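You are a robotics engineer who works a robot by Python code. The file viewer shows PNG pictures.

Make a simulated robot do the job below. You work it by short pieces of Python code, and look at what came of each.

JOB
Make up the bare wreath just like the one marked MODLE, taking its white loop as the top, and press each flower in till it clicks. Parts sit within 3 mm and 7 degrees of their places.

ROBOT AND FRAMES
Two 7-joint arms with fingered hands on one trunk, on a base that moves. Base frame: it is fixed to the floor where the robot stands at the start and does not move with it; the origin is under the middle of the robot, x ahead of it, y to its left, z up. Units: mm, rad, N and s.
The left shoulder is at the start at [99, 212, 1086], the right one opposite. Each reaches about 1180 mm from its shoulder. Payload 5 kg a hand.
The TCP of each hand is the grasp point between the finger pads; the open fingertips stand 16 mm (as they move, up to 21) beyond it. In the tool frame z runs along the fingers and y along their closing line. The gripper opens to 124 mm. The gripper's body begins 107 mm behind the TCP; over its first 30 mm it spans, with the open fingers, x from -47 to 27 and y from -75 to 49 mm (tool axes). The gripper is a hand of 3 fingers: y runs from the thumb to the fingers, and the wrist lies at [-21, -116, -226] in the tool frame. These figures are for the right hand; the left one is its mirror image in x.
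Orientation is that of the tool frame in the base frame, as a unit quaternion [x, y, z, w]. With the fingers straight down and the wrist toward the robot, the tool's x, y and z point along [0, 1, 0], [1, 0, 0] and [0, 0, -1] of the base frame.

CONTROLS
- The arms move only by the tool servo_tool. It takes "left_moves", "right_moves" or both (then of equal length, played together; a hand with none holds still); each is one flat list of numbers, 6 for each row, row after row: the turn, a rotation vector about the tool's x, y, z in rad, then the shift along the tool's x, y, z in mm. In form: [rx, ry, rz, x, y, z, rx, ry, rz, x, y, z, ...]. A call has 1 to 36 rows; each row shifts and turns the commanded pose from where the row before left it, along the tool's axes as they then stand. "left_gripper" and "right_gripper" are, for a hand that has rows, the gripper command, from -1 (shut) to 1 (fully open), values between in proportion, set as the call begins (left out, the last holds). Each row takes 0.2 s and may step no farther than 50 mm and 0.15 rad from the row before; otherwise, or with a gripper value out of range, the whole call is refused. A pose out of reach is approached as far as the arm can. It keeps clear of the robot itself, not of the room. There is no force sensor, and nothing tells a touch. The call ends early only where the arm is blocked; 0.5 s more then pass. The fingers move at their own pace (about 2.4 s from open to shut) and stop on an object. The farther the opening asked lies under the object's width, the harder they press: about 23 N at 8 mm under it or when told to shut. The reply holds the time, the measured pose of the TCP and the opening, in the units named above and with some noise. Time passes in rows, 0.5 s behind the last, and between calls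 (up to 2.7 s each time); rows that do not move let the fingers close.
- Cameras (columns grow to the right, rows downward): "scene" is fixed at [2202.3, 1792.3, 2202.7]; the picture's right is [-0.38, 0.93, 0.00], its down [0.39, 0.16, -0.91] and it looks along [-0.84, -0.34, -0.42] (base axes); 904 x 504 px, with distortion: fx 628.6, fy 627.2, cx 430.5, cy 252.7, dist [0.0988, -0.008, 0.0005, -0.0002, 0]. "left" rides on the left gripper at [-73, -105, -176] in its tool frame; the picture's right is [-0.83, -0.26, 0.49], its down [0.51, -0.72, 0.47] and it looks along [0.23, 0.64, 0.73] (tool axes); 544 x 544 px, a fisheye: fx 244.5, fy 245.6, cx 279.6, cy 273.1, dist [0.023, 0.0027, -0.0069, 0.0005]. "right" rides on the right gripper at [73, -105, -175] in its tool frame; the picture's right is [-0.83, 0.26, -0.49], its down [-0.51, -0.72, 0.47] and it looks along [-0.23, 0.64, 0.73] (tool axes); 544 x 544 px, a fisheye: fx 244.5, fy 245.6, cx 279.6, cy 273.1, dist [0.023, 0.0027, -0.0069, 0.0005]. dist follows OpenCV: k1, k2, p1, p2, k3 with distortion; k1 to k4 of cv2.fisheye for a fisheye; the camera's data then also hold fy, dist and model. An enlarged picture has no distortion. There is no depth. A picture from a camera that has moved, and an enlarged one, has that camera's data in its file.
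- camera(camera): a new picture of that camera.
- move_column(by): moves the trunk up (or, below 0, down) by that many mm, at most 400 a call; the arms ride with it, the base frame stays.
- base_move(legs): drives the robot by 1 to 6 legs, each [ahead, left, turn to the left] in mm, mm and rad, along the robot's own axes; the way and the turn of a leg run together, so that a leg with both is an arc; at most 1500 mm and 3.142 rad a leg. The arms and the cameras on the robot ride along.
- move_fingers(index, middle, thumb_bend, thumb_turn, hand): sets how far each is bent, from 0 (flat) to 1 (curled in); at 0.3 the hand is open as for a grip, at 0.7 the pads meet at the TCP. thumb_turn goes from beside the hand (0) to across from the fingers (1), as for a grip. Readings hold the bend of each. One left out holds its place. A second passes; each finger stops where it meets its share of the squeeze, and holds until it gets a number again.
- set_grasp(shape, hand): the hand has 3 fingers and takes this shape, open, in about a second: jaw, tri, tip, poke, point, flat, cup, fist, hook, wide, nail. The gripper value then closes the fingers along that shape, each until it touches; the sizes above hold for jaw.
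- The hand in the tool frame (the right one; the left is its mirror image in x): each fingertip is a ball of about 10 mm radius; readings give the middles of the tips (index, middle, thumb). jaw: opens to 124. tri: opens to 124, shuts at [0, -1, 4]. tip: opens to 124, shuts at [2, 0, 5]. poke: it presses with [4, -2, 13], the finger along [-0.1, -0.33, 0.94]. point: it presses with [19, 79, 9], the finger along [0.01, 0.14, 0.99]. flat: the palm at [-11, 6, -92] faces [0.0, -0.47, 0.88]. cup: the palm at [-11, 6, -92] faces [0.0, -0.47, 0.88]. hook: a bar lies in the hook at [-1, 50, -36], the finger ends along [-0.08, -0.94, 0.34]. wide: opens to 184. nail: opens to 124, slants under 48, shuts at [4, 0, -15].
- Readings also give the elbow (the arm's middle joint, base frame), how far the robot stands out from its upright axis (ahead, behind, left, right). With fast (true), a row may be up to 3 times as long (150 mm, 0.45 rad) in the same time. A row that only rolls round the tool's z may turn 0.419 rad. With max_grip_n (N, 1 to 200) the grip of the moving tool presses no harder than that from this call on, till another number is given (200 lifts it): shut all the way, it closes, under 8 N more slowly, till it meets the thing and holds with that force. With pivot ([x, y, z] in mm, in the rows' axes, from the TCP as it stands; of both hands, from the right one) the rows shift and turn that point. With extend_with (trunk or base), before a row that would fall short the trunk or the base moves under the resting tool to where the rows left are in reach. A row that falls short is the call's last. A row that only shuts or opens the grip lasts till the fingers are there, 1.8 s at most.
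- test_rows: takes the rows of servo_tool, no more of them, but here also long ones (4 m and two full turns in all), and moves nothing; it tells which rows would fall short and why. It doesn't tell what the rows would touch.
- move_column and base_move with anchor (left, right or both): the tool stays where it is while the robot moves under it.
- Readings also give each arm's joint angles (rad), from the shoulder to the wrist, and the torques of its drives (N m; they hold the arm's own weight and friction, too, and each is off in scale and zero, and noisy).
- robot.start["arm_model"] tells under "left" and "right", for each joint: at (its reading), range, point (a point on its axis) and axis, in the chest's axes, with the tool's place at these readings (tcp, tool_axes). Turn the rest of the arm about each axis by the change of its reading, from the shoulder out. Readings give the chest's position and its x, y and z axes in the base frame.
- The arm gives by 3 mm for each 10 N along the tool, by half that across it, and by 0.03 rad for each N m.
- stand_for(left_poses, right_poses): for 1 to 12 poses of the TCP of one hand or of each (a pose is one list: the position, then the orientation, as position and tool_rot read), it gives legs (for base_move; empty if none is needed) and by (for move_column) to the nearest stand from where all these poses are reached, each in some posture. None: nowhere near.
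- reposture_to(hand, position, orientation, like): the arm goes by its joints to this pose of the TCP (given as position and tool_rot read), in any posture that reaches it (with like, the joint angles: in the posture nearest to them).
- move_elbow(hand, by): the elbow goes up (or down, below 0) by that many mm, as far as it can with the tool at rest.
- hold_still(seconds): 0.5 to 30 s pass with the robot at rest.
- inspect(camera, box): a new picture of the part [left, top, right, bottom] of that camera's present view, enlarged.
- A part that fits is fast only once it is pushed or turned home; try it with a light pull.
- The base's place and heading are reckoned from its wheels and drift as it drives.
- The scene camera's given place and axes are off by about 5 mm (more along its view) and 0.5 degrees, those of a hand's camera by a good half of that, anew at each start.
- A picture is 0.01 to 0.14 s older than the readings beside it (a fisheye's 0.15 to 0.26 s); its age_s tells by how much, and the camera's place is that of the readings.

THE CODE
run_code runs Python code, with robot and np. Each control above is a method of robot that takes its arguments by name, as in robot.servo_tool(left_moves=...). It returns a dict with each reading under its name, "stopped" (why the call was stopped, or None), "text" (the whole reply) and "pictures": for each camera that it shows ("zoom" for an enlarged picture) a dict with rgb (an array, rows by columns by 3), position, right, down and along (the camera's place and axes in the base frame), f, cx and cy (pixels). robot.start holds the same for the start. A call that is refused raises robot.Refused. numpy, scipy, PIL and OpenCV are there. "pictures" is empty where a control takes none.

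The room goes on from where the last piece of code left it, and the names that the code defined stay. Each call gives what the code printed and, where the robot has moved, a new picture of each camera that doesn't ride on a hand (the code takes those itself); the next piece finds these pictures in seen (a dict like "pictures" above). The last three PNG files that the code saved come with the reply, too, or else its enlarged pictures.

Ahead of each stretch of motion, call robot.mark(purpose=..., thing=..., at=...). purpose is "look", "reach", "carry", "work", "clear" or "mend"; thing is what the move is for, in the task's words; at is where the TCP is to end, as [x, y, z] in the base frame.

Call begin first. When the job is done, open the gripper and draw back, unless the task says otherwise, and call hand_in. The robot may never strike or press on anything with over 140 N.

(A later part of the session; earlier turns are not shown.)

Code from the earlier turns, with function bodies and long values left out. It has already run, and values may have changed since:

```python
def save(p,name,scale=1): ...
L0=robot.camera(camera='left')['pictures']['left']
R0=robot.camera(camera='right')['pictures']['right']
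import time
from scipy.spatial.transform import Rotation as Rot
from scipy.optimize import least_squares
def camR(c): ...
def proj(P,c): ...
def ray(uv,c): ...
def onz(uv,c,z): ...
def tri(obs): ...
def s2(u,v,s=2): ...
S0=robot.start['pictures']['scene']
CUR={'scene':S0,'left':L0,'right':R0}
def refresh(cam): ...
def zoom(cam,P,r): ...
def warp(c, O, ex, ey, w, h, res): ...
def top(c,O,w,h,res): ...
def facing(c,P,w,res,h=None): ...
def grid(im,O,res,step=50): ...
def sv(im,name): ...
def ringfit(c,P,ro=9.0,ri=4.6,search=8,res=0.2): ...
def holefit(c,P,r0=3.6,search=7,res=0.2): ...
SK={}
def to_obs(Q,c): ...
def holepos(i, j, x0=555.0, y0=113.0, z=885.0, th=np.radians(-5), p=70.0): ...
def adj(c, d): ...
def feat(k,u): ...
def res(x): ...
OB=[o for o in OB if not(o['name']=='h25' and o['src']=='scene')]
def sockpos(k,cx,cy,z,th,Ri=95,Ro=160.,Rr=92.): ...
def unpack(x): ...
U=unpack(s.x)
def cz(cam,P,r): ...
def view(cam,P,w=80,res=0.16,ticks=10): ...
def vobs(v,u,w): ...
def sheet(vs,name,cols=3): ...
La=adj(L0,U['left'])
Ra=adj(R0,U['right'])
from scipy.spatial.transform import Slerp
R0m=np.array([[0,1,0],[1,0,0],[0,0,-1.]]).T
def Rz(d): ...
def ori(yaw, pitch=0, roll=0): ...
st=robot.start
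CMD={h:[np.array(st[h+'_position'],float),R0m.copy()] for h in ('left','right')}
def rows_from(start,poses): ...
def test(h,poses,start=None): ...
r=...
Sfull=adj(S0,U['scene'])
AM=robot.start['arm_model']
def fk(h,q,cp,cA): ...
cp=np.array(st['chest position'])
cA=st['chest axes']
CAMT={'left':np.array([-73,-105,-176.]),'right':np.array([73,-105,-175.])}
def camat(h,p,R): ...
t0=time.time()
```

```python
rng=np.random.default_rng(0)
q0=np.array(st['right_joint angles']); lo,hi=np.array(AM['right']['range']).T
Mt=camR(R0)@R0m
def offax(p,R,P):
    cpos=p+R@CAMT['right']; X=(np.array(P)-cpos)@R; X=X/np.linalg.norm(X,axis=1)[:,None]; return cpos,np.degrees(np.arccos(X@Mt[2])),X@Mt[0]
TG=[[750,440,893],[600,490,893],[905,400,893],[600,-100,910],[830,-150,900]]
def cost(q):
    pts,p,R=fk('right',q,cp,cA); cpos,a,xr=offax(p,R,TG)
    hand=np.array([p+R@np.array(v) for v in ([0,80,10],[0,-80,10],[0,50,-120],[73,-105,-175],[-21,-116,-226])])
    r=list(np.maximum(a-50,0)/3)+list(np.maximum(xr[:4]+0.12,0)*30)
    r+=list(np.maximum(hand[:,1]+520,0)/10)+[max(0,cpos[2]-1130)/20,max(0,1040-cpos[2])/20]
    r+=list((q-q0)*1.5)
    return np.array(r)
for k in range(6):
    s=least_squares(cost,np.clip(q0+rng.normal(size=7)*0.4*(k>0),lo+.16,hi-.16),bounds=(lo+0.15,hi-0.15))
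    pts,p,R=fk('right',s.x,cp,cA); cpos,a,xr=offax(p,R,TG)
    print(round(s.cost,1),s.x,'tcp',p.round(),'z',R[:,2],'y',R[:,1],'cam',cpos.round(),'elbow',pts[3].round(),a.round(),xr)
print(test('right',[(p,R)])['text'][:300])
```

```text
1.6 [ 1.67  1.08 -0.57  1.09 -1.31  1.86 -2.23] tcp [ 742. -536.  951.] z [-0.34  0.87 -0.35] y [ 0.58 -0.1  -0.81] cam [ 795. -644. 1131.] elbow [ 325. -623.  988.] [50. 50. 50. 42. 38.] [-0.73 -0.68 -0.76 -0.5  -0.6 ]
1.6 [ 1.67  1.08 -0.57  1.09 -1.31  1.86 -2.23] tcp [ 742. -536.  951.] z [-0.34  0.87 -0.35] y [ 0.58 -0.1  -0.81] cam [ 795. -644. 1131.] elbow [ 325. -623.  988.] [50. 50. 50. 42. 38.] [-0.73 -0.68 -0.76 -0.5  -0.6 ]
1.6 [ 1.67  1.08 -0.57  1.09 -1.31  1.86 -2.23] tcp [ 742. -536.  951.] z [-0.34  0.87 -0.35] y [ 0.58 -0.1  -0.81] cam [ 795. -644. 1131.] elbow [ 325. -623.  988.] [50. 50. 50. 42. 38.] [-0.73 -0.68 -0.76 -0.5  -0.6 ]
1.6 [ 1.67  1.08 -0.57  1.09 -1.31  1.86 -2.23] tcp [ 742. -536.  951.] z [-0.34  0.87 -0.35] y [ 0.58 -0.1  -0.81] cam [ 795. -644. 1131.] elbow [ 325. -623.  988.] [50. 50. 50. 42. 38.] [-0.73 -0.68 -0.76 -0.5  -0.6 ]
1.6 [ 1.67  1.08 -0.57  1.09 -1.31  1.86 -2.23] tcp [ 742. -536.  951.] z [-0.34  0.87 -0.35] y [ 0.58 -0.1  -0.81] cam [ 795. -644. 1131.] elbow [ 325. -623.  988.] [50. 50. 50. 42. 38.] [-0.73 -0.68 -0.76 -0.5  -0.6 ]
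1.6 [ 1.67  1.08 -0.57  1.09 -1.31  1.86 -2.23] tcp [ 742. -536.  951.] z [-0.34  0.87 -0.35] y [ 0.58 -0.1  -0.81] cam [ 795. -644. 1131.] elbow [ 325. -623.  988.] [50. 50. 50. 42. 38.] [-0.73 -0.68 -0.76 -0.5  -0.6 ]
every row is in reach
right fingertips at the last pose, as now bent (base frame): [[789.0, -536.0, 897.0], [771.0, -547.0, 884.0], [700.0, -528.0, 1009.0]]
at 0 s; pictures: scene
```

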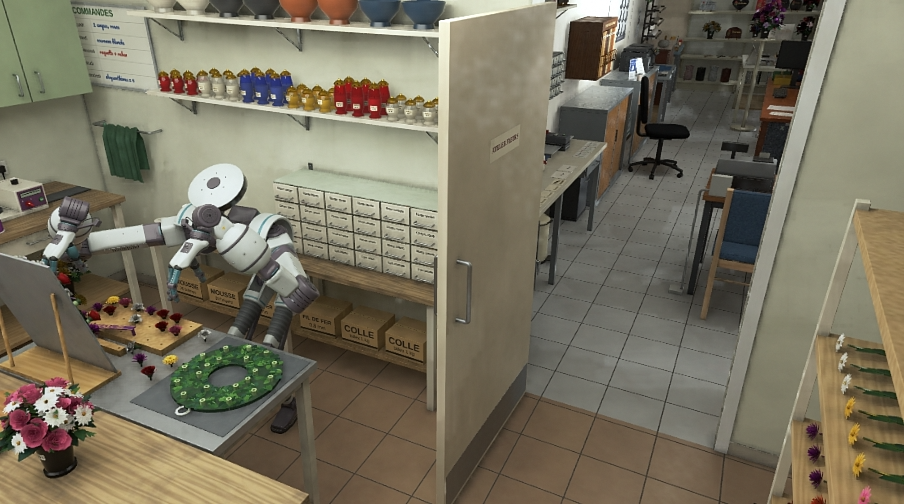

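```python
def cost(q):
    pts,p,R=fk('right',q,cp,cA); cpos,a,xr=offax(p,R,TG)
    hand=np.array([p+R@np.array(v) for v in ([0,80,10],[0,-80,10],[0,50,-120],[73,-105,-175],[-21,-116,-226])])
    r=list(np.maximum(a-48,0)/3)+list(np.maximum(xr[:4]+0.12,0)*30)
    r+=list(np.maximum(hand[:,1]+530,0)/10)+[max(0,cpos[2]-1120)/20,max(0,1040-cpos[2])/20,(cpos[0]-630)/20]
    r+=list((q-q0)*1.5)
    return np.array(r)
s=least_squares(cost,np.clip(q0,lo+.21,hi-.21),bounds=(lo+0.2,hi-0.2))
pts,pP,RP=fk('right',s.x,cp,cA); cpos,a,xr=offax(pP,RP,TG)
print(round(s.cost,1),s.x,'tcp',pP.round(),'z',RP[:,2],'y',RP[:,1],'cam',cpos.round(),'elbow',pts[3].round(),a.round(),xr)
print(test('right',[(pP,RP)])['text'][:300])
def test2(poses):
    r=[(pP,RP)]*(len(poses)+1)
    return robot.test_rows(left_moves=rows_from(CMD['left'],[tuple(CMD['left'])]+poses),right_moves=rows_from(CMD['right'],r))['text'].split('\n')[0][:220]
print(ori(90,0,50)[:,2],ori(90,0,-50)[:,2],ori(90,0,-50)[:,0])
for P in ([520,-305,908],[760,-352,896],[660,-318,908]):
    for yaw in (-90,-50,-20,0,40):
        print(P,yaw,test2([([650,P[1],1000],ori(yaw)),(P,ori(yaw))]))
print('lying pick',test2([([745,13,1000],ori(62)),([745,13,896],ori(62))]))
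for yaw in (60,75,90):
  for rol in (50,-50):
    print('Y2',yaw,rol,ori(yaw,0,rol)[:,2],test2([([700,-75,1020],ori(yaw,0,rol)),([835,-75,896],ori(yaw,0,rol))]))
```

```text
2.7 [ 1.71  1.53 -1.04  1.48 -0.83  1.55 -2.54] tcp [ 590. -542.  941.] z [-0.42  0.83 -0.36] y [ 0.7   0.05 -0.71] cam [ 633. -652. 1123.] elbow [ 153. -688. 1078.] [48. 48. 49. 38. 40.] [-0.74 -0.74 -0.73 -0.61 -0.57]
every row is in reach
right fingertips at the last pose, as now bent (base frame): [[644.0, -531.0, 895.0], [630.0, -544.0, 879.0], [539.0, -544.0, 992.0]]
[-0.77  0.   -0.64] [ 0.77 -0.   -0.64] [-0.64  0.   -0.77]
[520, -305, 908] -90 every row is in reach
[520, -305, 908] -50 every row is in reach
[520, -305, 908] -20 every row is in reach
[520, -305, 908] 0 every row is in reach
[520, -305, 908] 40 every row is in reach
[760, -352, 896] -90 every row is in reach
[760, -352, 896] -50 every row is in reach
[760, -352, 896] -20 every row is in reach
[760, -352, 896] 0 every row is in reach
[760, -352, 896] 40 every row is in reach
[660, -318, 908] -90 every row is in reach
[660, -318, 908] -50 every row is in reach
[660, -318, 908] -20 every row is in reach
[660, -318, 908] 0 every row is in reach
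[660, -318, 908] 40 every row is in reach
lying pick every row is in reach
Y2 60 50 [-0.66  0.38 -0.64] left hand would fall short: row 2, 3 (row 2: joint 3, 6 at its end (1 is at the shoulder); short by 6.0 mm and 0.035 rad; no clear posture reaches the last pose from here; it does with the base 71.0 mm ahead and -71.0 to
Y2 60 -50 [ 0.66 -0.38 -0.64] every row is in reach
Y2 75 50 [-0.74  0.2  -0.64] left hand would fall short: row 2, 3 (row 2: joint 3, 6 at its end (1 is at the shoulder); short by 37.0 mm and 0.157 rad; no clear posture reaches the last pose from here; it does with the base 200.0 mm ahead and 0.0 to
Y2 75 -50 [ 0.74 -0.2  -0.64] left hand would fall short: row 2, 3 (row 2: joint 6, 7 at its end (1 is at the shoulder); short by 46.0 mm and 0.175 rad; another posture of the arm reaches the last pose; with extend_with the robot looks for a place fr
Y2 90 50 [-0.77  0.   -0.64] left hand would fall short: row 2, 3 (row 2: joint 3, 6 at its end (1 is at the shoulder); short by 64.0 mm and 0.279 rad; no clear posture reaches the last pose from here; it does with the base 200.0 mm ahead and 0.0 to
Y2 90 -50 [ 0.77 -0.   -0.64] left hand would fall short: row 2, 3 (row 2: joint 6, 7 at its end (1 is at the shoulder); short by 87.0 mm and 0.384 rad; another posture of the arm reaches the last pose; with extend_with the robot looks for a place fr
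at 0 s; pictures: scene
```

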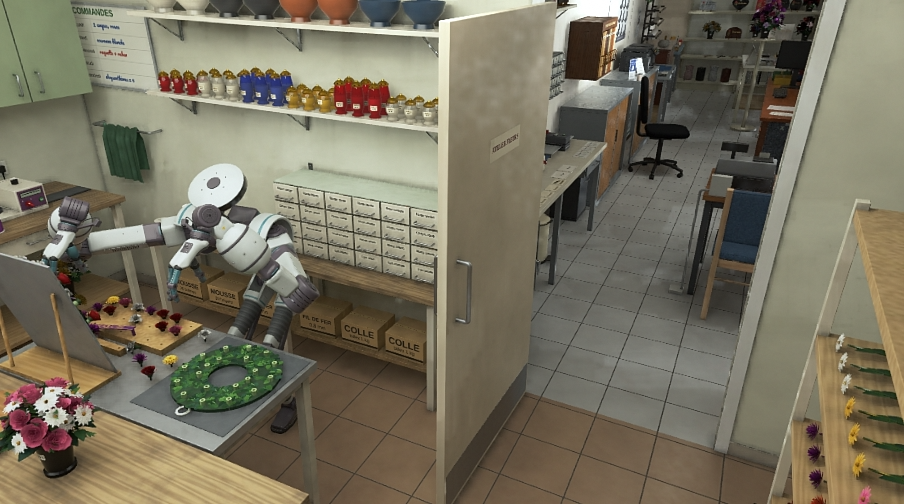

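```python
def dense(start,wps,blend=40,n=60):
    # wps: list of (pos,R). corners are rounded
    P=[np.array(start[0],float)]+[np.array(w[0],float) for w in wps]; Rs=[start[1]]+[w[1] for w in wps]
    rv=Rot.from_matrix(np.array(Rs)); sl=Slerp(np.arange(len(P)),rv)
    bl=blend if np.ndim(blend) else [blend]*(len(P)-2)
    def lin(u):
        i=min(int(u),len(P)-2); return P[i]+(P[i+1]-P[i])*(u-i)
    segs=[]; u0=0
    for i in range(1,len(P)-1):
        l0=max(np.linalg.norm(P[i]-P[i-1]),1e-6); l1=max(np.linalg.norm(P[i+1]-P[i]),1e-6)
        b=bl[i-1] if np.ndim(bl[i-1]) else (bl[i-1],bl[i-1])
        a=max(i-min(b[0]/l0,0.5 if i>1 else 1),u0); c=i+min(b[1]/l1,0.5 if i<len(P)-2 else 1)
        for u in np.linspace(u0,a,n,endpoint=False): segs.append((lin(u),u))
        for t in np.linspace(0,1,n,endpoint=False):
            segs.append(((1-t)**2*lin(a)+2*t*(1-t)*P[i]+t*t*lin(c),(1-t)**2*a+2*t*(1-t)*i+t*t*c))
        u0=c
    for u in np.linspace(u0,len(P)-1,n): segs.append((lin(u),u))
    return np.array([s[0] for s in segs]),np.array([s[1] for s in segs]),sl
def path(start,wps,blend=40,v=42,w=0.13,acc=12,N=None,v0=3,v1=2):
    X,u,sl=dense(start,wps,blend); Rr=sl(np.clip(u,0,len(wps)))
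    d=np.maximum(np.linalg.norm(np.diff(X,axis=0),axis=1),(Rr[:-1].inv()*Rr[1:]).magnitude()/w*v)+1e-9
    s=np.r_[0,np.cumsum(d)]; Ltot=s[-1]
    ss=np.linspace(0,Ltot,2000); sp=np.minimum(v,np.minimum(np.sqrt(v0**2+2*acc*ss),np.sqrt(v1**2+2*acc*0.7*(Ltot-ss))))
    t=np.r_[0,np.cumsum(np.diff(ss)/(0.5*(sp[1:]+sp[:-1])))]
    n=N or max(1,int(np.ceil(t[-1]))); si=np.interp(np.linspace(0,t[-1],n+1)[1:],t,ss)
    pos=np.c_[[np.interp(si,s,X[:,k]) for k in range(3)]].T; uu=np.clip(np.interp(si,s,u),0,len(wps))
    return list(zip(pos,sl(uu).as_matrix()))
LOG=[]
def show(r,h='left'):
    p=np.array(r[h+'_position']); R=Rot.from_quat(r[h+'_tool_rot']).as_matrix()
    print('t',r['time_s'],'stop',r['stopped'],h,'pos',p,'err',p-CMD[h][0],'rot err deg',np.degrees(Rot.from_matrix(R@CMD[h][1].T).as_rotvec()),'gap',r[h+'_finger_gap'],'\n  tips',r[h+'_fingertips'],'bend',r[h+'_bend'],'\n  q',r[h+'_joint angles'],'elbow',r[h+'_elbow'],'chest z',r['chest position'][2],'\n  tau',r[h+'_joint torques'])
def play(left=None,right=None,grip=None,quiet=False,**kw):
    global last
    a={}
    if left: a['left_moves']=rows_from(CMD['left'],left)
    if right: a['right_moves']=rows_from(CMD['right'],right)
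    if grip is not None: a['left_gripper']=float(grip)
    r=robot.servo_tool(**a,**kw); last=r; LOG.append({k:v for k,v in r.items() if k!='pictures'})
    if left: CMD['left']=[np.array(left[-1][0],float),left[-1][1]]
    if right: CMD['right']=[np.array(right[-1][0],float),right[-1][1]]
    if not quiet: show(r)
    if r['stopped'] or 'short' in r['text']: print('!!',r['text'][:600])
    return r
def G(gap): return gap/62.-1
r=robot.test_rows(left_moves=[0,0,0,0,0,0],right_moves=[0,0,0,0,0,0]); print(r['text'])
robot.mark(purpose='reach',thing='red flower',at=[618,37,910])
r=robot.set_grasp(shape='tri',hand='left'); print(r['text'])
```

```text
every row is in reach
left fingertips at the last pose, as now bent (base frame): [[791.0, 293.0, 1175.0], [791.0, 318.0, 1174.0], [648.0, 302.0, 1177.0]]
right fingertips at the last pose, as now bent (base frame): [[801.0, -234.0, 1117.0], [802.0, -259.0, 1116.0], [658.0, -243.0, 1119.0]]
time_s: 0.9
left_position: [720.2, 303.0, 1178.4]
left_tool_rot: [0.707, 0.707, 0.001, 0.0]
left_finger_gap: 122.3
left_shape: tri
left_bend: [0.3, 0.3, 0.3, 0.97]
left_fingertips: [[-12.8, 70.8, 4.0], [12.6, 71.1, 5.3], [-0.5, -72.6, 1.6]]
left_joint angles: [2.04, 0.826, -0.569, 1.862, 1.133, -2.011, 0.668]
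left_joint torques: [39.55, 0.06, 10.84, 2.83, -1.11, 1.27, -0.02]
left_elbow: [440.3, 548.9, 1061.2]
right_position: [730.0, -242.3, 1120.1]
right_tool_rot: [0.708, 0.707, -0.001, 0.0]
right_finger_gap: 123.7
right_shape: jaw
right_bend: [0.3, 0.3, 0.3, 0.97]
right_fingertips: [[9.2, 70.7, 3.5], [-16.0, 72.2, 5.1], [0.0, -71.9, 2.0]]
right_joint angles: [2.073, 0.859, -0.791, 1.941, -1.977, 1.857, -2.313]
right_joint torques: [36.36, 3.33, 14.64, -0.72, -1.09, -0.88, 0.06]
right_elbow: [432.8, -557.1, 1070.6]
trunk travel left (down, up): [-275.0, 288.0]
robot x, y, heading: [3.7, 3.7, -0.001]
stands out: [826.0, 297.0, 647.0, 654.0]
chest position: [82.9, 0.1, 1098.2]
chest axes: [[0.8074, 0.0, -0.59], [0.0, 1.0, 0.0], [0.59, 0.0, 0.8074]]
at 1 s; pictures: scene
```

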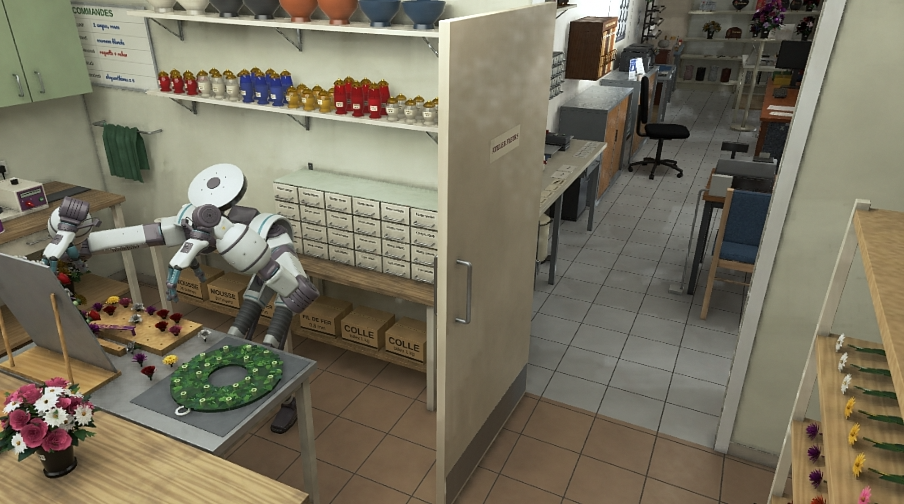

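```python
CMD['left'][0]=np.array([720.2,303.0,1178.4]); CMD['right'][0]=np.array([730.0,-242.35,1120.05])
hp=lambda i,j: holepos(i,j,*U['b'])
P1=hp(1,1)
pr=path(CMD['right'],[([660,-480,1090],Slerp([0,1],Rot.from_matrix([R0m,RP]))(0.55).as_matrix()),(pP,RP)],blend=120)
pl=path(CMD['left'],[([P1[0],P1[1],975],ori(-50))],N=len(pr))
print(len(pr))
for p,R in pr:
    pts=np.array([p+R@np.array(v) for v in ([9,71,4],[-16,72,5],[0,-72,2],[0,50,-120],[73,-105,-175])]); k=pts[:,2].argmin(); print(p.round(),pts[k].round())
print(robot.test_rows(left_moves=rows_from(CMD['left'],pl),right_moves=rows_from(CMD['right'],pr))['text'])
```

```text
14
[ 728. -251. 1119.] [ 799. -267. 1113.]
[ 722. -270. 1117.] [ 793. -287. 1107.]
[ 713. -301. 1113.] [ 783. -319. 1098.]
[ 701. -340. 1108.] [ 770. -359. 1087.]
[ 690. -379. 1102.] [ 756. -398. 1075.]
[ 677. -416. 1092.] [ 740. -435. 1059.]
[ 664. -447. 1078.] [ 723. -464. 1038.]
[ 649. -476. 1056.] [ 705. -491. 1010.]
[ 633. -500. 1029.] [ 685. -512.  978.]
[ 618. -517. 1000.] [ 666. -526.  944.]
[ 607. -527.  976.] [ 651. -533.  917.]
[ 598. -535.  957.] [ 639. -539.  896.]
[ 593. -540.  946.] [ 632. -542.  883.]
[ 590. -542.  941.] [ 629. -543.  878.]
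every row is in reach
left fingertips at the last pose, as now bent (base frame): [[654.0, -26.0, 972.0], [673.0, -11.0, 971.0], [571.0, 91.0, 974.0]]
right fingertips at the last pose, as now bent (base frame): [[644.0, -531.0, 895.0], [630.0, -544.0, 879.0], [539.0, -544.0, 992.0]]
at 1 s; pictures: scene
```

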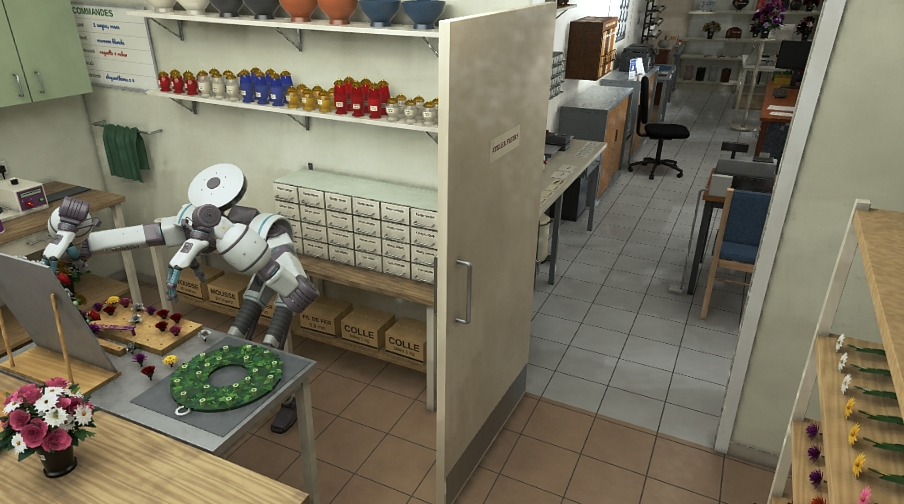

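```python
robot.mark(purpose='reach',thing='red flower',at=[float(P1[0]),float(P1[1]),975])
r=play(pl,pr,grip=G(66)); show(r,'right')
L1=refresh('left');R1=refresh('right'); save(L1,'l.png',2); save(R1,'r.png',2)
Zs=robot.inspect(camera='scene',box=[0,200,330,440])['pictures']['zoom']; save(Zs,'s.png',1.3)
```

```text
t 4.2 stop None left pos [616.3  35.6 977. ] err [-1.61 -0.96  2.  ] rot err deg [-0.15  0.07 -0.12] gap 64.5 
  tips [[-12.2, 42.0, 5.0], [13.3, 42.0, 5.0], [0.3, -43.2, 3.9]] bend [0.49, 0.49, 0.49, 1.0] 
  q [1.868, 0.733, -0.885, 2.204, 1.328, -1.506, 0.456] elbow [461.5, 509.8, 984.0] chest z 1098.0 
  tau [38.14, -0.37, 13.42, 3.76, -0.86, 1.31, 0.16]
t 4.2 stop None right pos [ 588.8 -540.5  941.1] err [-1.45  1.35  0.26] rot err deg [ 0.27 -0.07  0.01] gap 123.8 
  tips [[9.2, 70.7, 3.5], [-16.0, 72.2, 5.1], [0.0, -71.9, 2.0]] bend [0.3, 0.3, 0.3, 0.97] 
  q [1.405, 1.515, -0.714, 1.484, -0.845, 1.562, -2.525] elbow [151.4, -687.9, 1070.2] chest z 1098.0 
  tau [21.04, 29.51, 18.66, 1.03, 0.95, -0.11, -0.16]
at 4 s; pictures: scene, l.png, r.png, s.png
```

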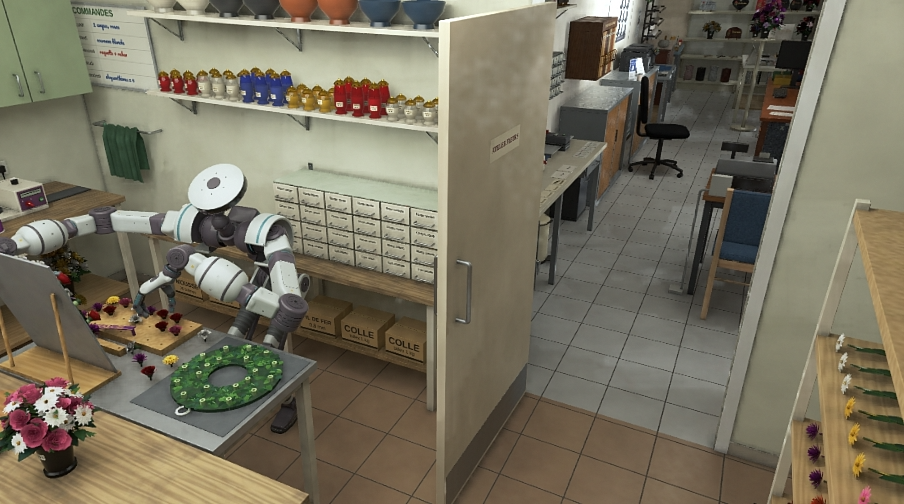

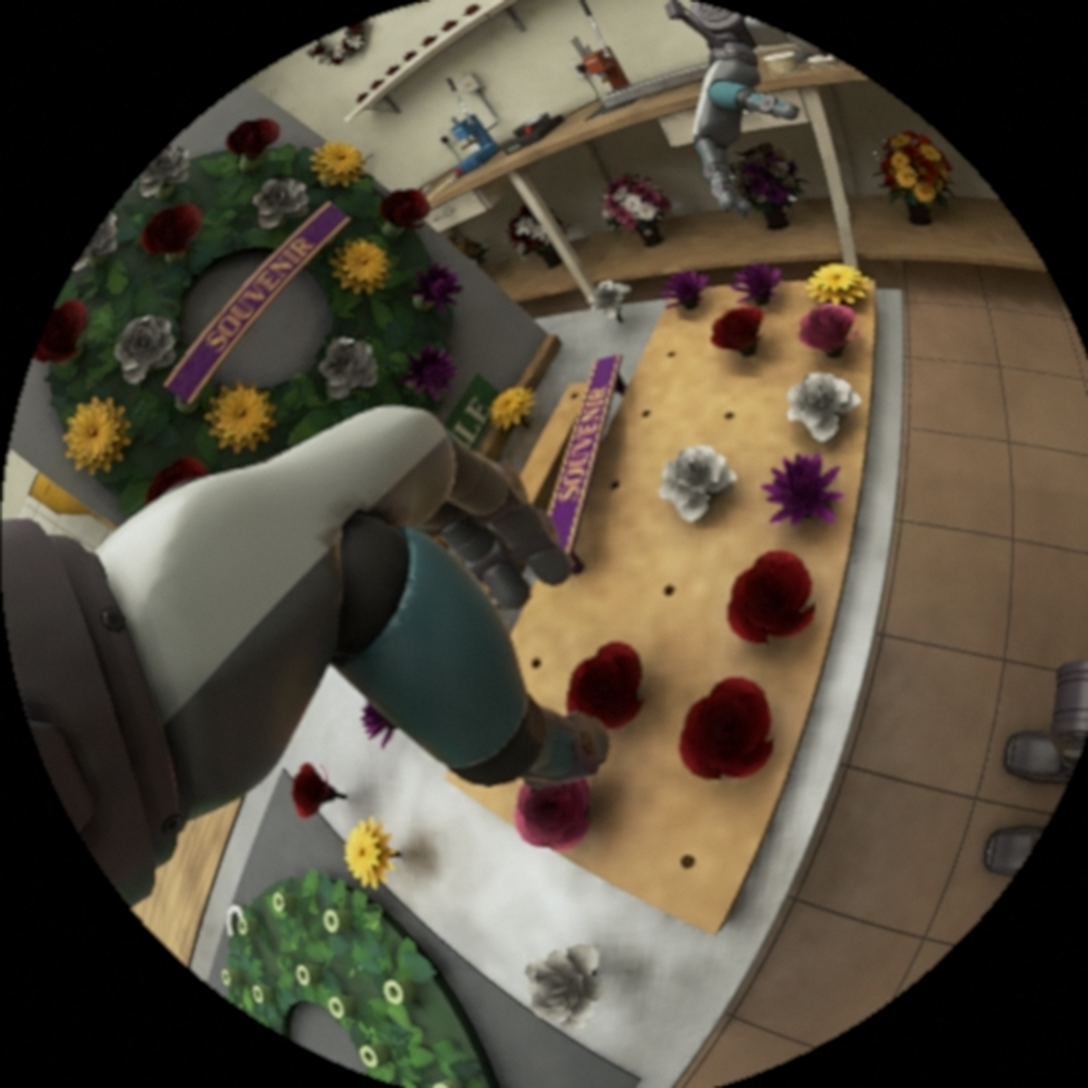

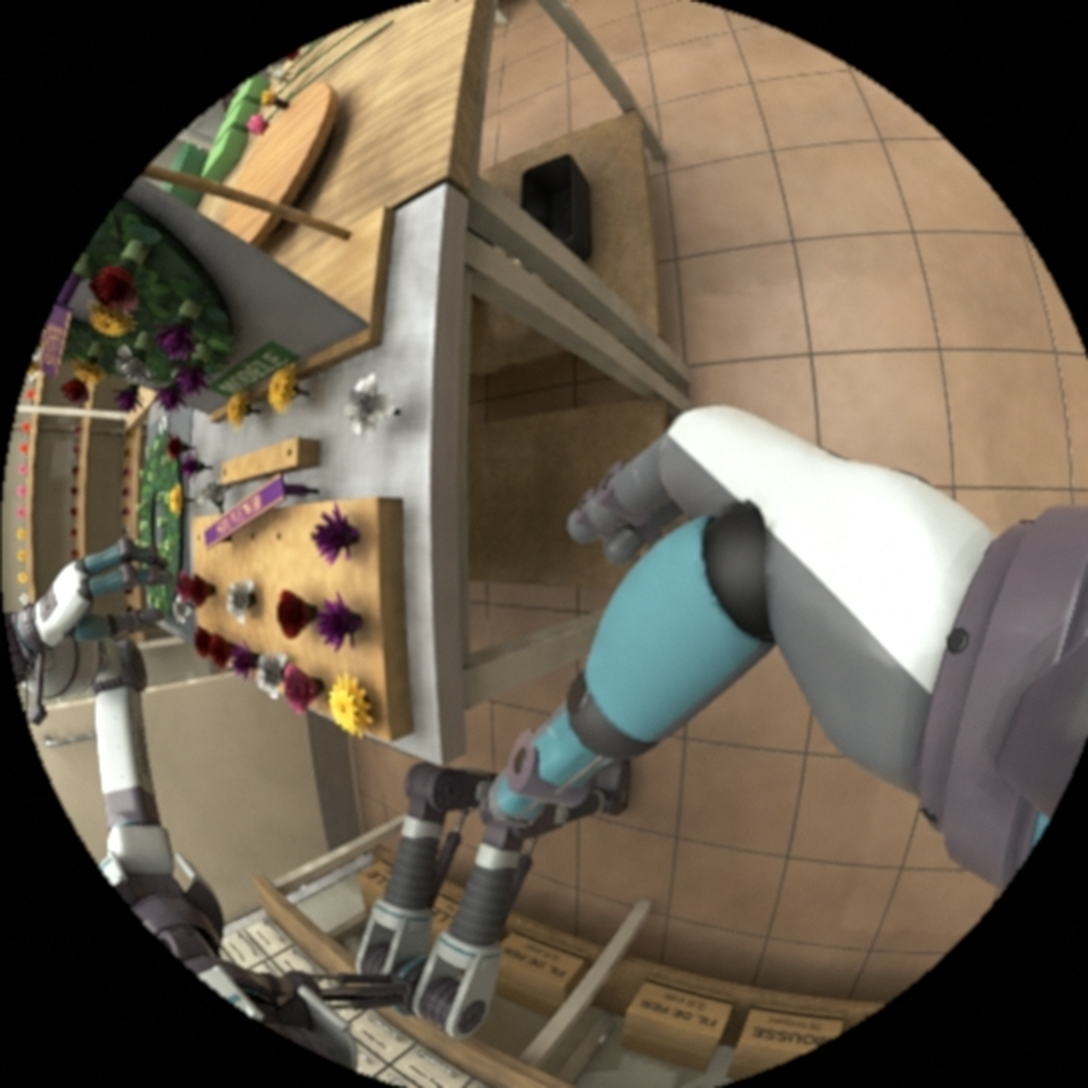

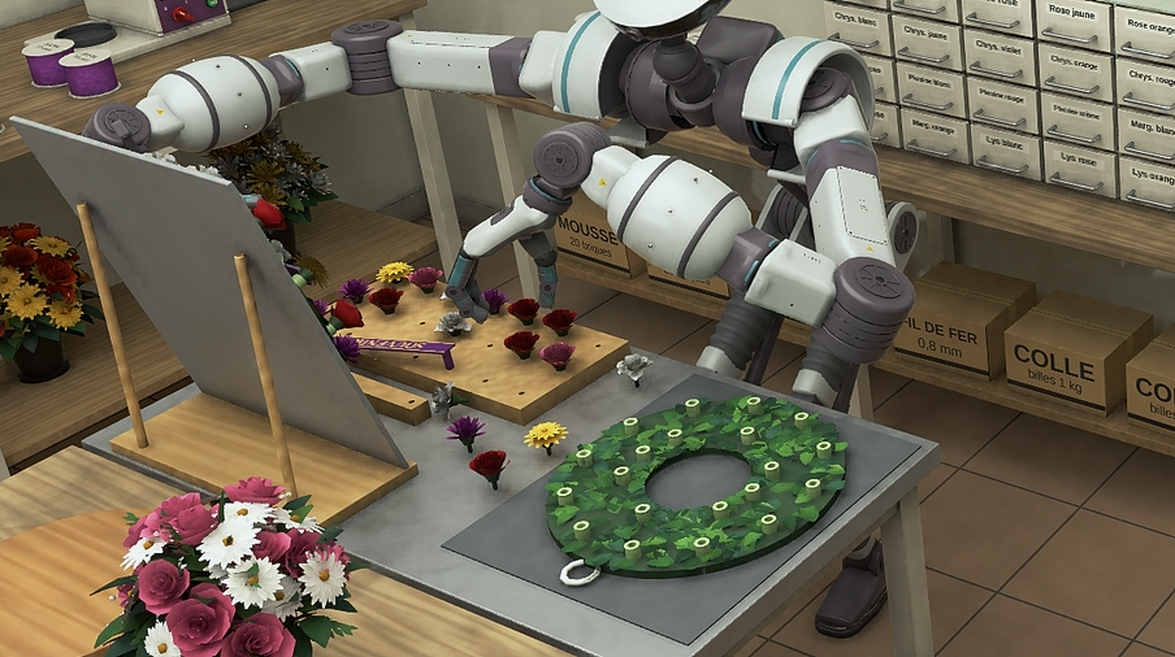

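```python
rr=robot.camera(camera='left'); print(rr['text']); print({k:v for k,v in rr['pictures']['left'].items() if k!='rgb'}); print(L1['position'])
L1=refresh('left');R1=refresh('right')
def addobs(cam,ks,t,verbose=True):
    out=[]
    for k in ks:
        P=feat(k,U); c0=zoom(cam,P,22); c=adj(c0,U[cam])
        Q,s=ringfit(c,P,search=6) if k in SK else holefit(c,P)
        if verbose: print(cam,k,None if Q is None else Q-P,round(s,1))
        if Q is not None: out.append(dict(name=k,src=cam,t=t,uv=proj(Q,c),cam={a:v for a,v in c0.items() if a!='rgb'},s=s))
    return out
o1=addobs('left',['h00','h12','h14','h21','h23','h24','h25','bR','o135','o105','o75','i120','i90'],1)
o2=addobs('right',['h24','bR','bL','h23','h14','o75','o105','i90','i60','o-90'][:-1],1)
```

```text
taken
{'position': array([ 492.7,   70.7, 1151.7]), 'right': array([-0.81, -0.33, -0.49]), 'down': array([-0.07,  0.88, -0.47]), 'along': array([ 0.59, -0.34, -0.73]), 'f': 244.5, 'cx': 279.6, 'cy': 273.1, 'fy': 245.6, 'dist': array([ 0.02,  0.  , -0.01,  0.  ]), 'model': 'fisheye', 'age_s': 0.189}
[ 492.7   70.7 1151.7]
left h00 [-1.92  1.76  0.  ] 7.8
left h12 [-2.98  1.12  0.  ] 7.8
left h14 [-4.08  1.3   0.  ] 7.7
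left h21 [-2.24  0.62  0.  ] 7.8
left h23 [-3.5   0.62  0.  ] 7.5
left h24 [-4.05  0.69  0.  ] 7.6
left h25 [-4.61  0.83  0.  ] 7.7
left bR [-4.29  0.22  0.  ] 7.7
left o135 [0.17 2.18 0.  ] 113.4
left o105 [-0.16  1.38  0.  ] 126.0
left o75 [0.32 0.8  0.  ] 132.8
left i120 [0.91 2.06 0.  ] 122.8
left i90 [0.71 1.47 0.  ] 120.1
right h24 [-1.41 -1.08  0.  ] 7.7
right bR [-1.75 -1.9   0.  ] 7.8
right bL [-1.46  0.82  0.  ] 7.8
right h23 [-1.43 -0.44  0.  ] 7.5
right h14 [-13.29   5.49   0.  ] 5.2
right o75 [-0.83  6.9   0.  ] 114.7
right o105 [-1.36  6.9   0.  ] 94.3
right i90 [-0.69  6.9   0.  ] 40.2
right i60 [-0.4  6.9  0. ] 50.5
at 4 s; pictures: 241_zoom.png, 242_zoom.png, 243_zoom.png
```

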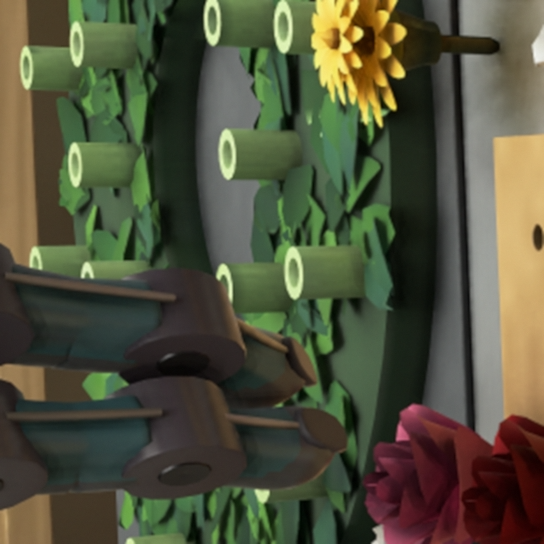

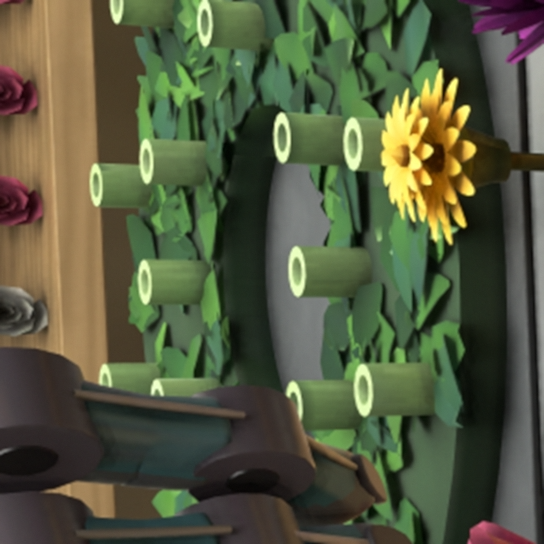

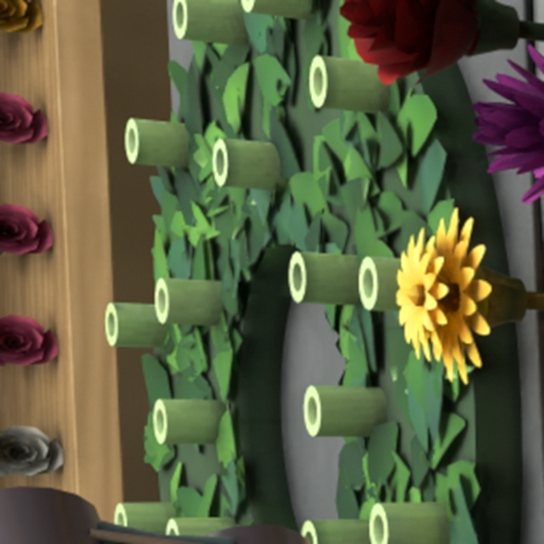

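```python
OB+=o1+[o for o in o2 if o['name'] in('h24','bR','bL','h23')]
for k in ['o75','o105','i90','i60','i-90','i-60','o-75','o-45']:
    P=feat(k,U)+[0,8,0]; c0=zoom('right',P,15); c=adj(c0,U['right']); Q,s=ringfit(c,P,search=8); print(k,Q-feat(k,U),round(s))
    if s>80: OB.append(dict(name=k,src='right',t=1,uv=proj(Q,c),cam={a:v for a,v in c0.items() if a!='rgb'}))
def solve(sp=0.3,sr=0.0007,verbose=True):
    global U,XU
    keys=sorted({(o['src'],o['t']) for o in OB if o['src']!='scene'})
    def res2(x):
        u=unpack(x); e={k:x[36+6*i:42+6*i] for i,k in enumerate(keys)}; r=[]
        for o in OB:
            c=adj(o['cam'],u[o['src']]+e.get((o['src'],o['t']),0)); P=feat(o['name'],u); d=np.linalg.norm(P-c['position'])
            r+=list((proj(P,c)-o['uv'])/c['f']*d/0.12)
        for k,(a,b) in dict(left=(2,.004),right=(2,.004),scene=(5,.008)).items(): r+=list(u[k][:3]/a)+list(u[k][3:]/b)
        for k in keys: r+=list(e[k][:3]/sp)+list(e[k][3:]/sr)
        return np.array(r)
    x0=np.r_[np.concatenate([U[k] for k in ('left','right','scene','w','b','bL','bR')]),np.zeros(6*len(keys))]
    s=least_squares(res2,x0,x_scale='jac'); U=unpack(s.x); XU={k:s.x[36+6*i:42+6*i] for i,k in enumerate(keys)}
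    if verbose:
        np.set_printoptions(precision=4)
        for k,v in U.items(): print(k,v)
        for k,v in XU.items(): print(k,v)
        np.set_printoptions(precision=2)
        r=s.fun[:2*len(OB)].reshape(-1,2)*0.12; print('rms',np.sqrt((r**2).mean()),np.abs(r).max(),'cost',s.cost)
        for o,e in zip(OB,r):
            if np.abs(e).max()>0.3: print(o['name'],o['src'],o['t'],e)
        cov=np.linalg.inv(s.jac.T@s.jac); print(np.sqrt(np.diag(cov))[18:30])
Uold=dict(U)
solve()
```

```text
o75 [-0.85  7.36  0.  ] 117
o105 [-1.36  7.87  0.  ] 109
i90 [-0.9   9.72  0.  ] 97
i60 [-0.51  9.89  0.  ] 141
i-90 [-0.3 16.9  0. ] 91
i-60 [ 0.16 16.13  0.  ] 93
o-75 [ 0.52 16.9   0.  ] 48
o-45 [ 1.21 16.9   0.  ] 107
left [-0.4394 -0.2981  4.8616 -0.0025  0.0038 -0.0032]
right [-4.3656  0.751  -3.0685  0.0043  0.0007 -0.0036]
scene [ 0.9691 -0.618  -4.0457 -0.0003  0.0066  0.0032]
w [753.1297 444.0113 890.8368  -0.0847  95.012  159.9813  92.0351]
b [554.3614 114.5573 886.5999  -0.0851  70.0523]
bL [766.7054 -22.0451 886.6563]
bR [ 751.0804 -205.5931  886.6843]
('left', 0) [-0.0267 -0.0869 -0.2933  0.0007  0.0016  0.0032]
('left', 1) [ 0.0168  0.0802  0.4027 -0.0008 -0.0015 -0.0033]
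('right', 0) [-0.0554 -0.0451 -0.1089 -0.0004 -0.0011 -0.0006]
('right', 1) [-0.0428  0.0619  0.0399  0.0005  0.0011  0.0005]
rms 0.06781640770085522 0.3682304524831115 cost 70.01237492729379
o45 right 0 [0.32 0.2 ]
o75 right 0 [-0.37  0.04]
i120 left 1 [0.34 0.09]
[0.54 0.64 0.46 0.   0.1  0.15 0.1  0.46 0.47 0.45 0.   0.07]
at 4 s; pictures: 249_zoom.png, 250_zoom.png, 251_zoom.png
```

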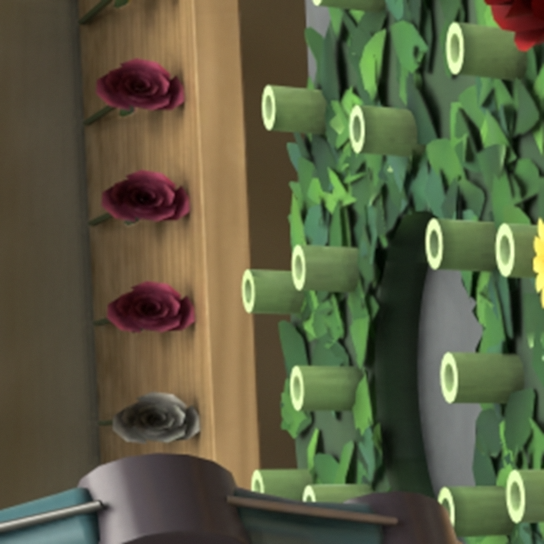

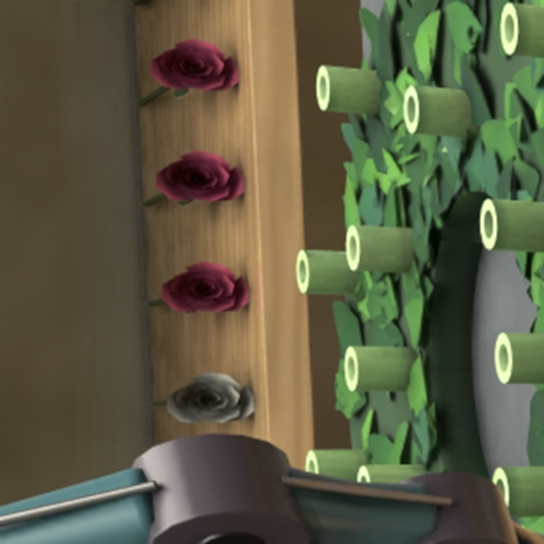

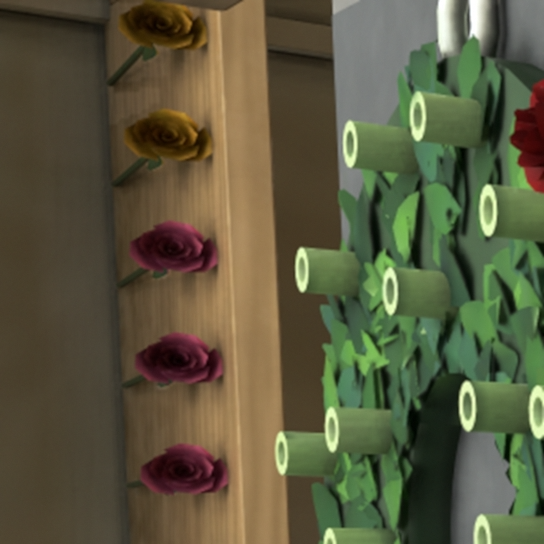

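```python
robot.mark(purpose='reach',thing='red flower',at=[float(P1[0]),float(P1[1]),975])
r=robot.move_elbow(hand='left',by=150); last=r; show(r)
ML=camR(L0)@R0m   # left camera axes in the tool frame (nominal)
def pnp(cam,ks,verbose=False,sr=0.01):
    # returns correction (in camera axes) on top of U[cam]
    refresh(cam); obs=[]; c00=adj(CUR[cam],U[cam]+DC[cam])
    for k in ks:
        P=feat(k,U); uv=proj(P,c00)
        if np.hypot(uv[0]-279.6,uv[1]-273.1)>245: continue
        c0=zoom(cam,P,20); c=adj(c0,U[cam]+DC[cam])
        Q,s=ringfit(c,P,search=6) if k in SK else holefit(c,P)
        ok=Q is not None and ((s>85) if k in SK else (7.3<s<8.1))
        if verbose: print(k,None if Q is None else Q-P,round(s,1),ok)
        if ok: obs.append((k,P,proj(Q,c),{a:v for a,v in c0.items() if a!='rgb'}))
    def f(d):
        r=[]
        for k,P,uv,c0 in obs:
            c=adj(c0,U[cam]+d); r+=list((proj(P,c)-uv)/c['f']*np.linalg.norm(P-c['position'])/0.12)
        return np.r_[r,d[:3]/3,d[3:]/sr]
    s=least_squares(f,np.zeros(6),x_scale=[1,1,1,.003,.003,.003],loss='soft_l1'); DC[cam]=s.x
    e=np.abs(s.fun[:-6]).reshape(-1,2).max(1)*0.12
    print(' pnp',cam,len(obs),'pts, median/max err %.2f %.2f'%(np.median(e),e.max()),'bad:',[o[0] for o,x in zip(obs,e) if x>0.5],'d',s.x[:3],s.x[3:]*1000)
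    return adj(CUR[cam],U[cam]+s.x)
DC={'left':np.zeros(6),'right':XU[('right',1)].copy(),'scene':np.zeros(6)}
def cz(cam,P,r): return adj(zoom(cam,P,r),U[cam]+DC[cam])
def tool_from_cam(c,d):
    # undo the mount correction d, then the nominal mount
    M2=camR(c); M=Rot.from_rotvec(d[3:6]).as_matrix()@M2; pos=np.array(c['position'])-M.T@d[:3]
    R=M.T@ML; return pos-R@CAMT['left'],R
def truetool(ks,verbose=False):
    c=pnp('left',ks,verbose); p,R=tool_from_cam(c,U['left']); pr,Rr=tool_from_cam(CUR['left'],np.zeros(6))
    print(' true',p,'true-read',p-pr,'true-cmd',p-CMD['left'][0],'rot true-cmd deg',np.degrees(Rot.from_matrix(R@CMD['left'][1].T).as_rotvec()))
    return p,R
print((L0['position']-np.array(st['left_position']))@R0m)
pT,RT=truetool(['h00','h12','h14','h21','h23','h24','h25','bR','o135','o105','o75','i120','i90'])
print(hp(1,1))
sheet([view('left',hp(1,1)+[0,0,20],120,0.24),view('right',hp(1,1)+[0,0,60],160,0.32),view('scene',hp(1,1)+[0,0,60],160,0.32)],'z1.png')
```

```text
t 6.2 stop None left pos [618.2  35.9 976. ] err [ 0.29 -0.66  1.  ] rot err deg [ 0.03  0.25 -0.23] gap 64.6 
  tips [[-12.2, 42.0, 5.0], [13.3, 42.0, 5.0], [0.3, -43.2, 3.9]] bend [0.49, 0.49, 0.49, 1.0] 
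  q [2.279, 0.873, -1.398, 2.204, 1.452, -1.155, 0.517] elbow [430.1, 558.7, 1126.3] chest z 1103.1 
  tau [37.08, -2.87, 16.32, 0.26, -0.76, 1.0, 0.01]
[ -73.6 -104.8 -175.4]
 pnp left 10 pts, median/max err 0.04 0.10 bad: [] d [ 0.28  1.15 -0.54] [0.01 1.19 5.13]
 true [616.19  37.38 974.85] true-read [-0.65  1.09 -0.29] true-cmd [-1.72  0.82 -0.15] rot true-cmd deg [ 0.13  0.09 -0.38]
[618.2  38.8 886.6]
at 6 s; pictures: scene, z1.png
```

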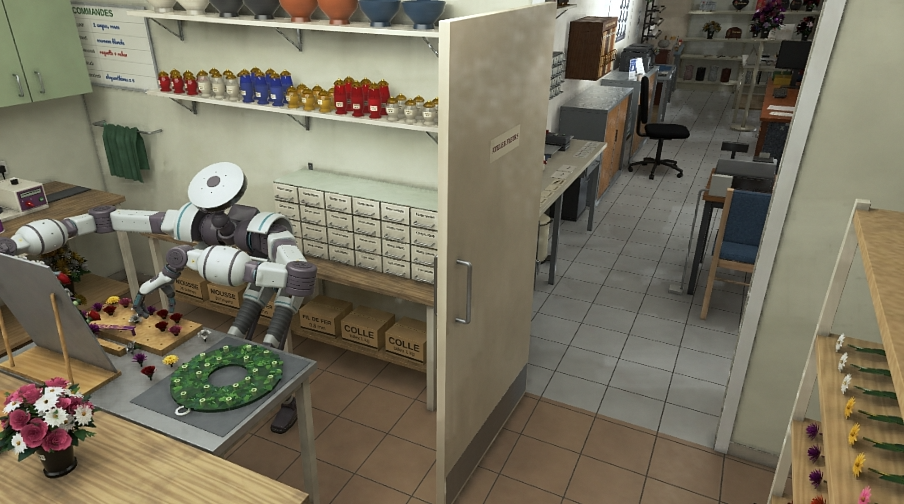

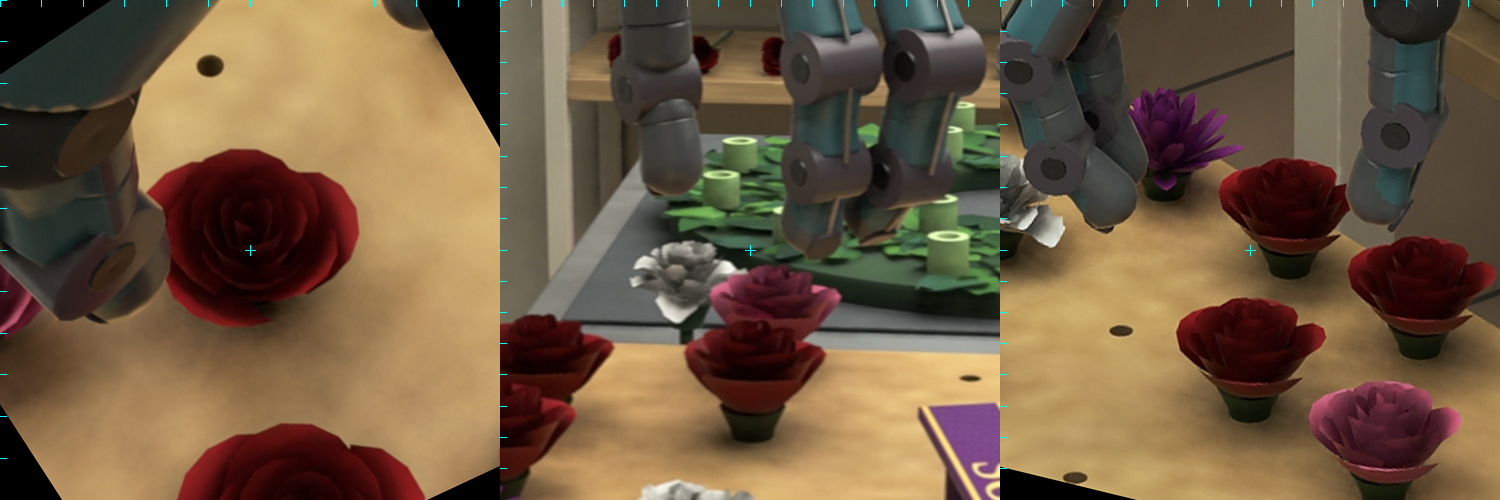

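```python
E=pT-CMD['left'][0]
tgt=hp(1,1)+[0,0,26]-E
robot.mark(purpose='reach',thing='red flower',at=tgt.tolist())
r=play(path(CMD['left'],[(tgt,ori(-50))],v=25,acc=9))
pT,RT=truetool(['h00','h12','h14','h21','h23','h24','h25','bR','h20','o135','o105','o75'])
sheet([view('left',hp(1,1)+[0,0,20],120,0.24),view('right',hp(1,1)+[0,0,25],120,0.24),view('scene',hp(1,1)+[0,0,25],120,0.24)],'z1.png')
```

```text
t 7.8 stop None left pos [618.1  38.  912.6] err [-1.82  0.02 -0.15] rot err deg [-0.04  0.11 -0.23] gap 64.6 
  tips [[-12.2, 42.0, 5.0], [13.3, 42.0, 5.0], [0.3, -43.2, 3.9]] bend [0.49, 0.49, 0.49, 1.0] 
  q [2.183, 0.887, -1.449, 2.227, 1.326, -1.093, 0.529] elbow [429.1, 560.3, 1094.4] chest z 1105.6 
  tau [35.69, -2.04, 15.11, 1.7, -0.97, 1.33, 0.11]
 pnp left 8 pts, median/max err 0.03 0.07 bad: [] d [-0.03  0.95 -0.85] [0.67 1.83 3.42]
 true [618.16  38.34 912.65] true-read [-0.7   0.92  0.12] true-cmd [-1.76  0.36 -0.1 ] rot true-cmd deg [ 0.07  0.09 -0.38]
at 8 s; pictures: scene, z1.png
```

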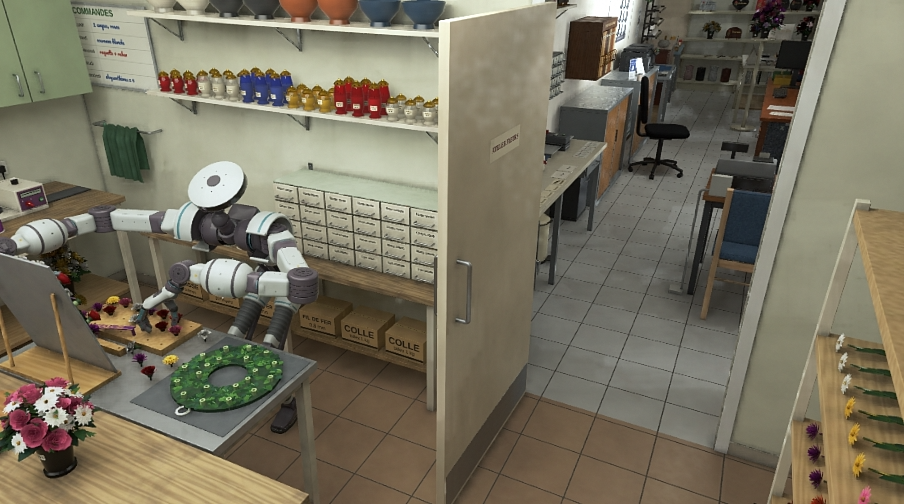

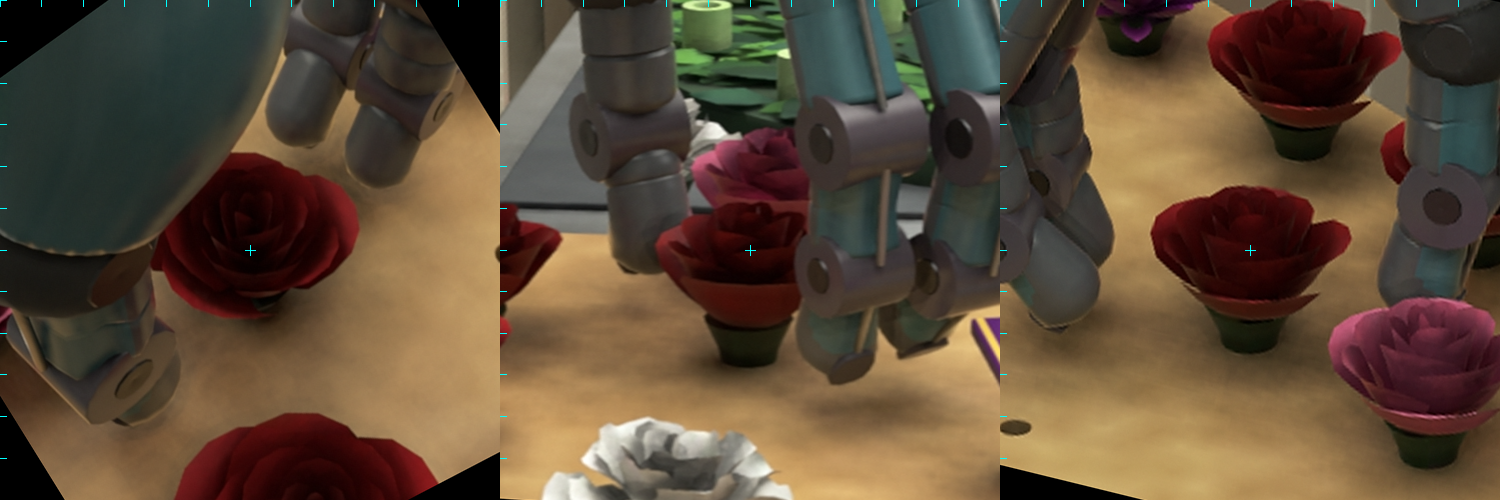

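```python
def stay(n=1): return [(CMD['left'][0].copy(),CMD['left'][1].copy()) for i in range(n)]
r=play(stay(1),grip=-1,max_grip_n=12)
pT,RT=truetool(['h00','h12','h14','h21','h23','h24','h25','bR','h20','o135','o105','o75'])
sheet([view('left',hp(1,1)+[0,0,20],120,0.24),view('right',hp(1,1)+[0,0,25],120,0.24),view('scene',hp(1,1)+[0,0,25],120,0.24)],'z1.png')
```

```text
t 9.2 stop None left pos [618.1  38.1 912.7] err [-1.82  0.12 -0.05] rot err deg [ 0.07  0.15 -0.23] gap 42.5 
  tips [[-13.1, 30.0, 5.6], [12.8, 29.2, 5.0], [0.1, -34.9, 3.6]] bend [0.56, 0.58, 0.55, 1.0] 
  q [2.183, 0.887, -1.449, 2.227, 1.326, -1.093, 0.529] elbow [429.1, 560.3, 1094.4] chest z 1105.6 
  tau [35.99, -1.96, 14.71, 2.18, -0.87, 1.04, -0.11]
 pnp left 8 pts, median/max err 0.03 0.06 bad: [] d [ 0.51  1.38 -0.63] [0.92 1.38 3.89]
 true [617.92  38.57 912.29] true-read [-0.94  1.03 -0.43] true-cmd [-2.01  0.59 -0.46] rot true-cmd deg [ 0.08  0.06 -0.38]
at 9 s; pictures: scene, z1.png
```

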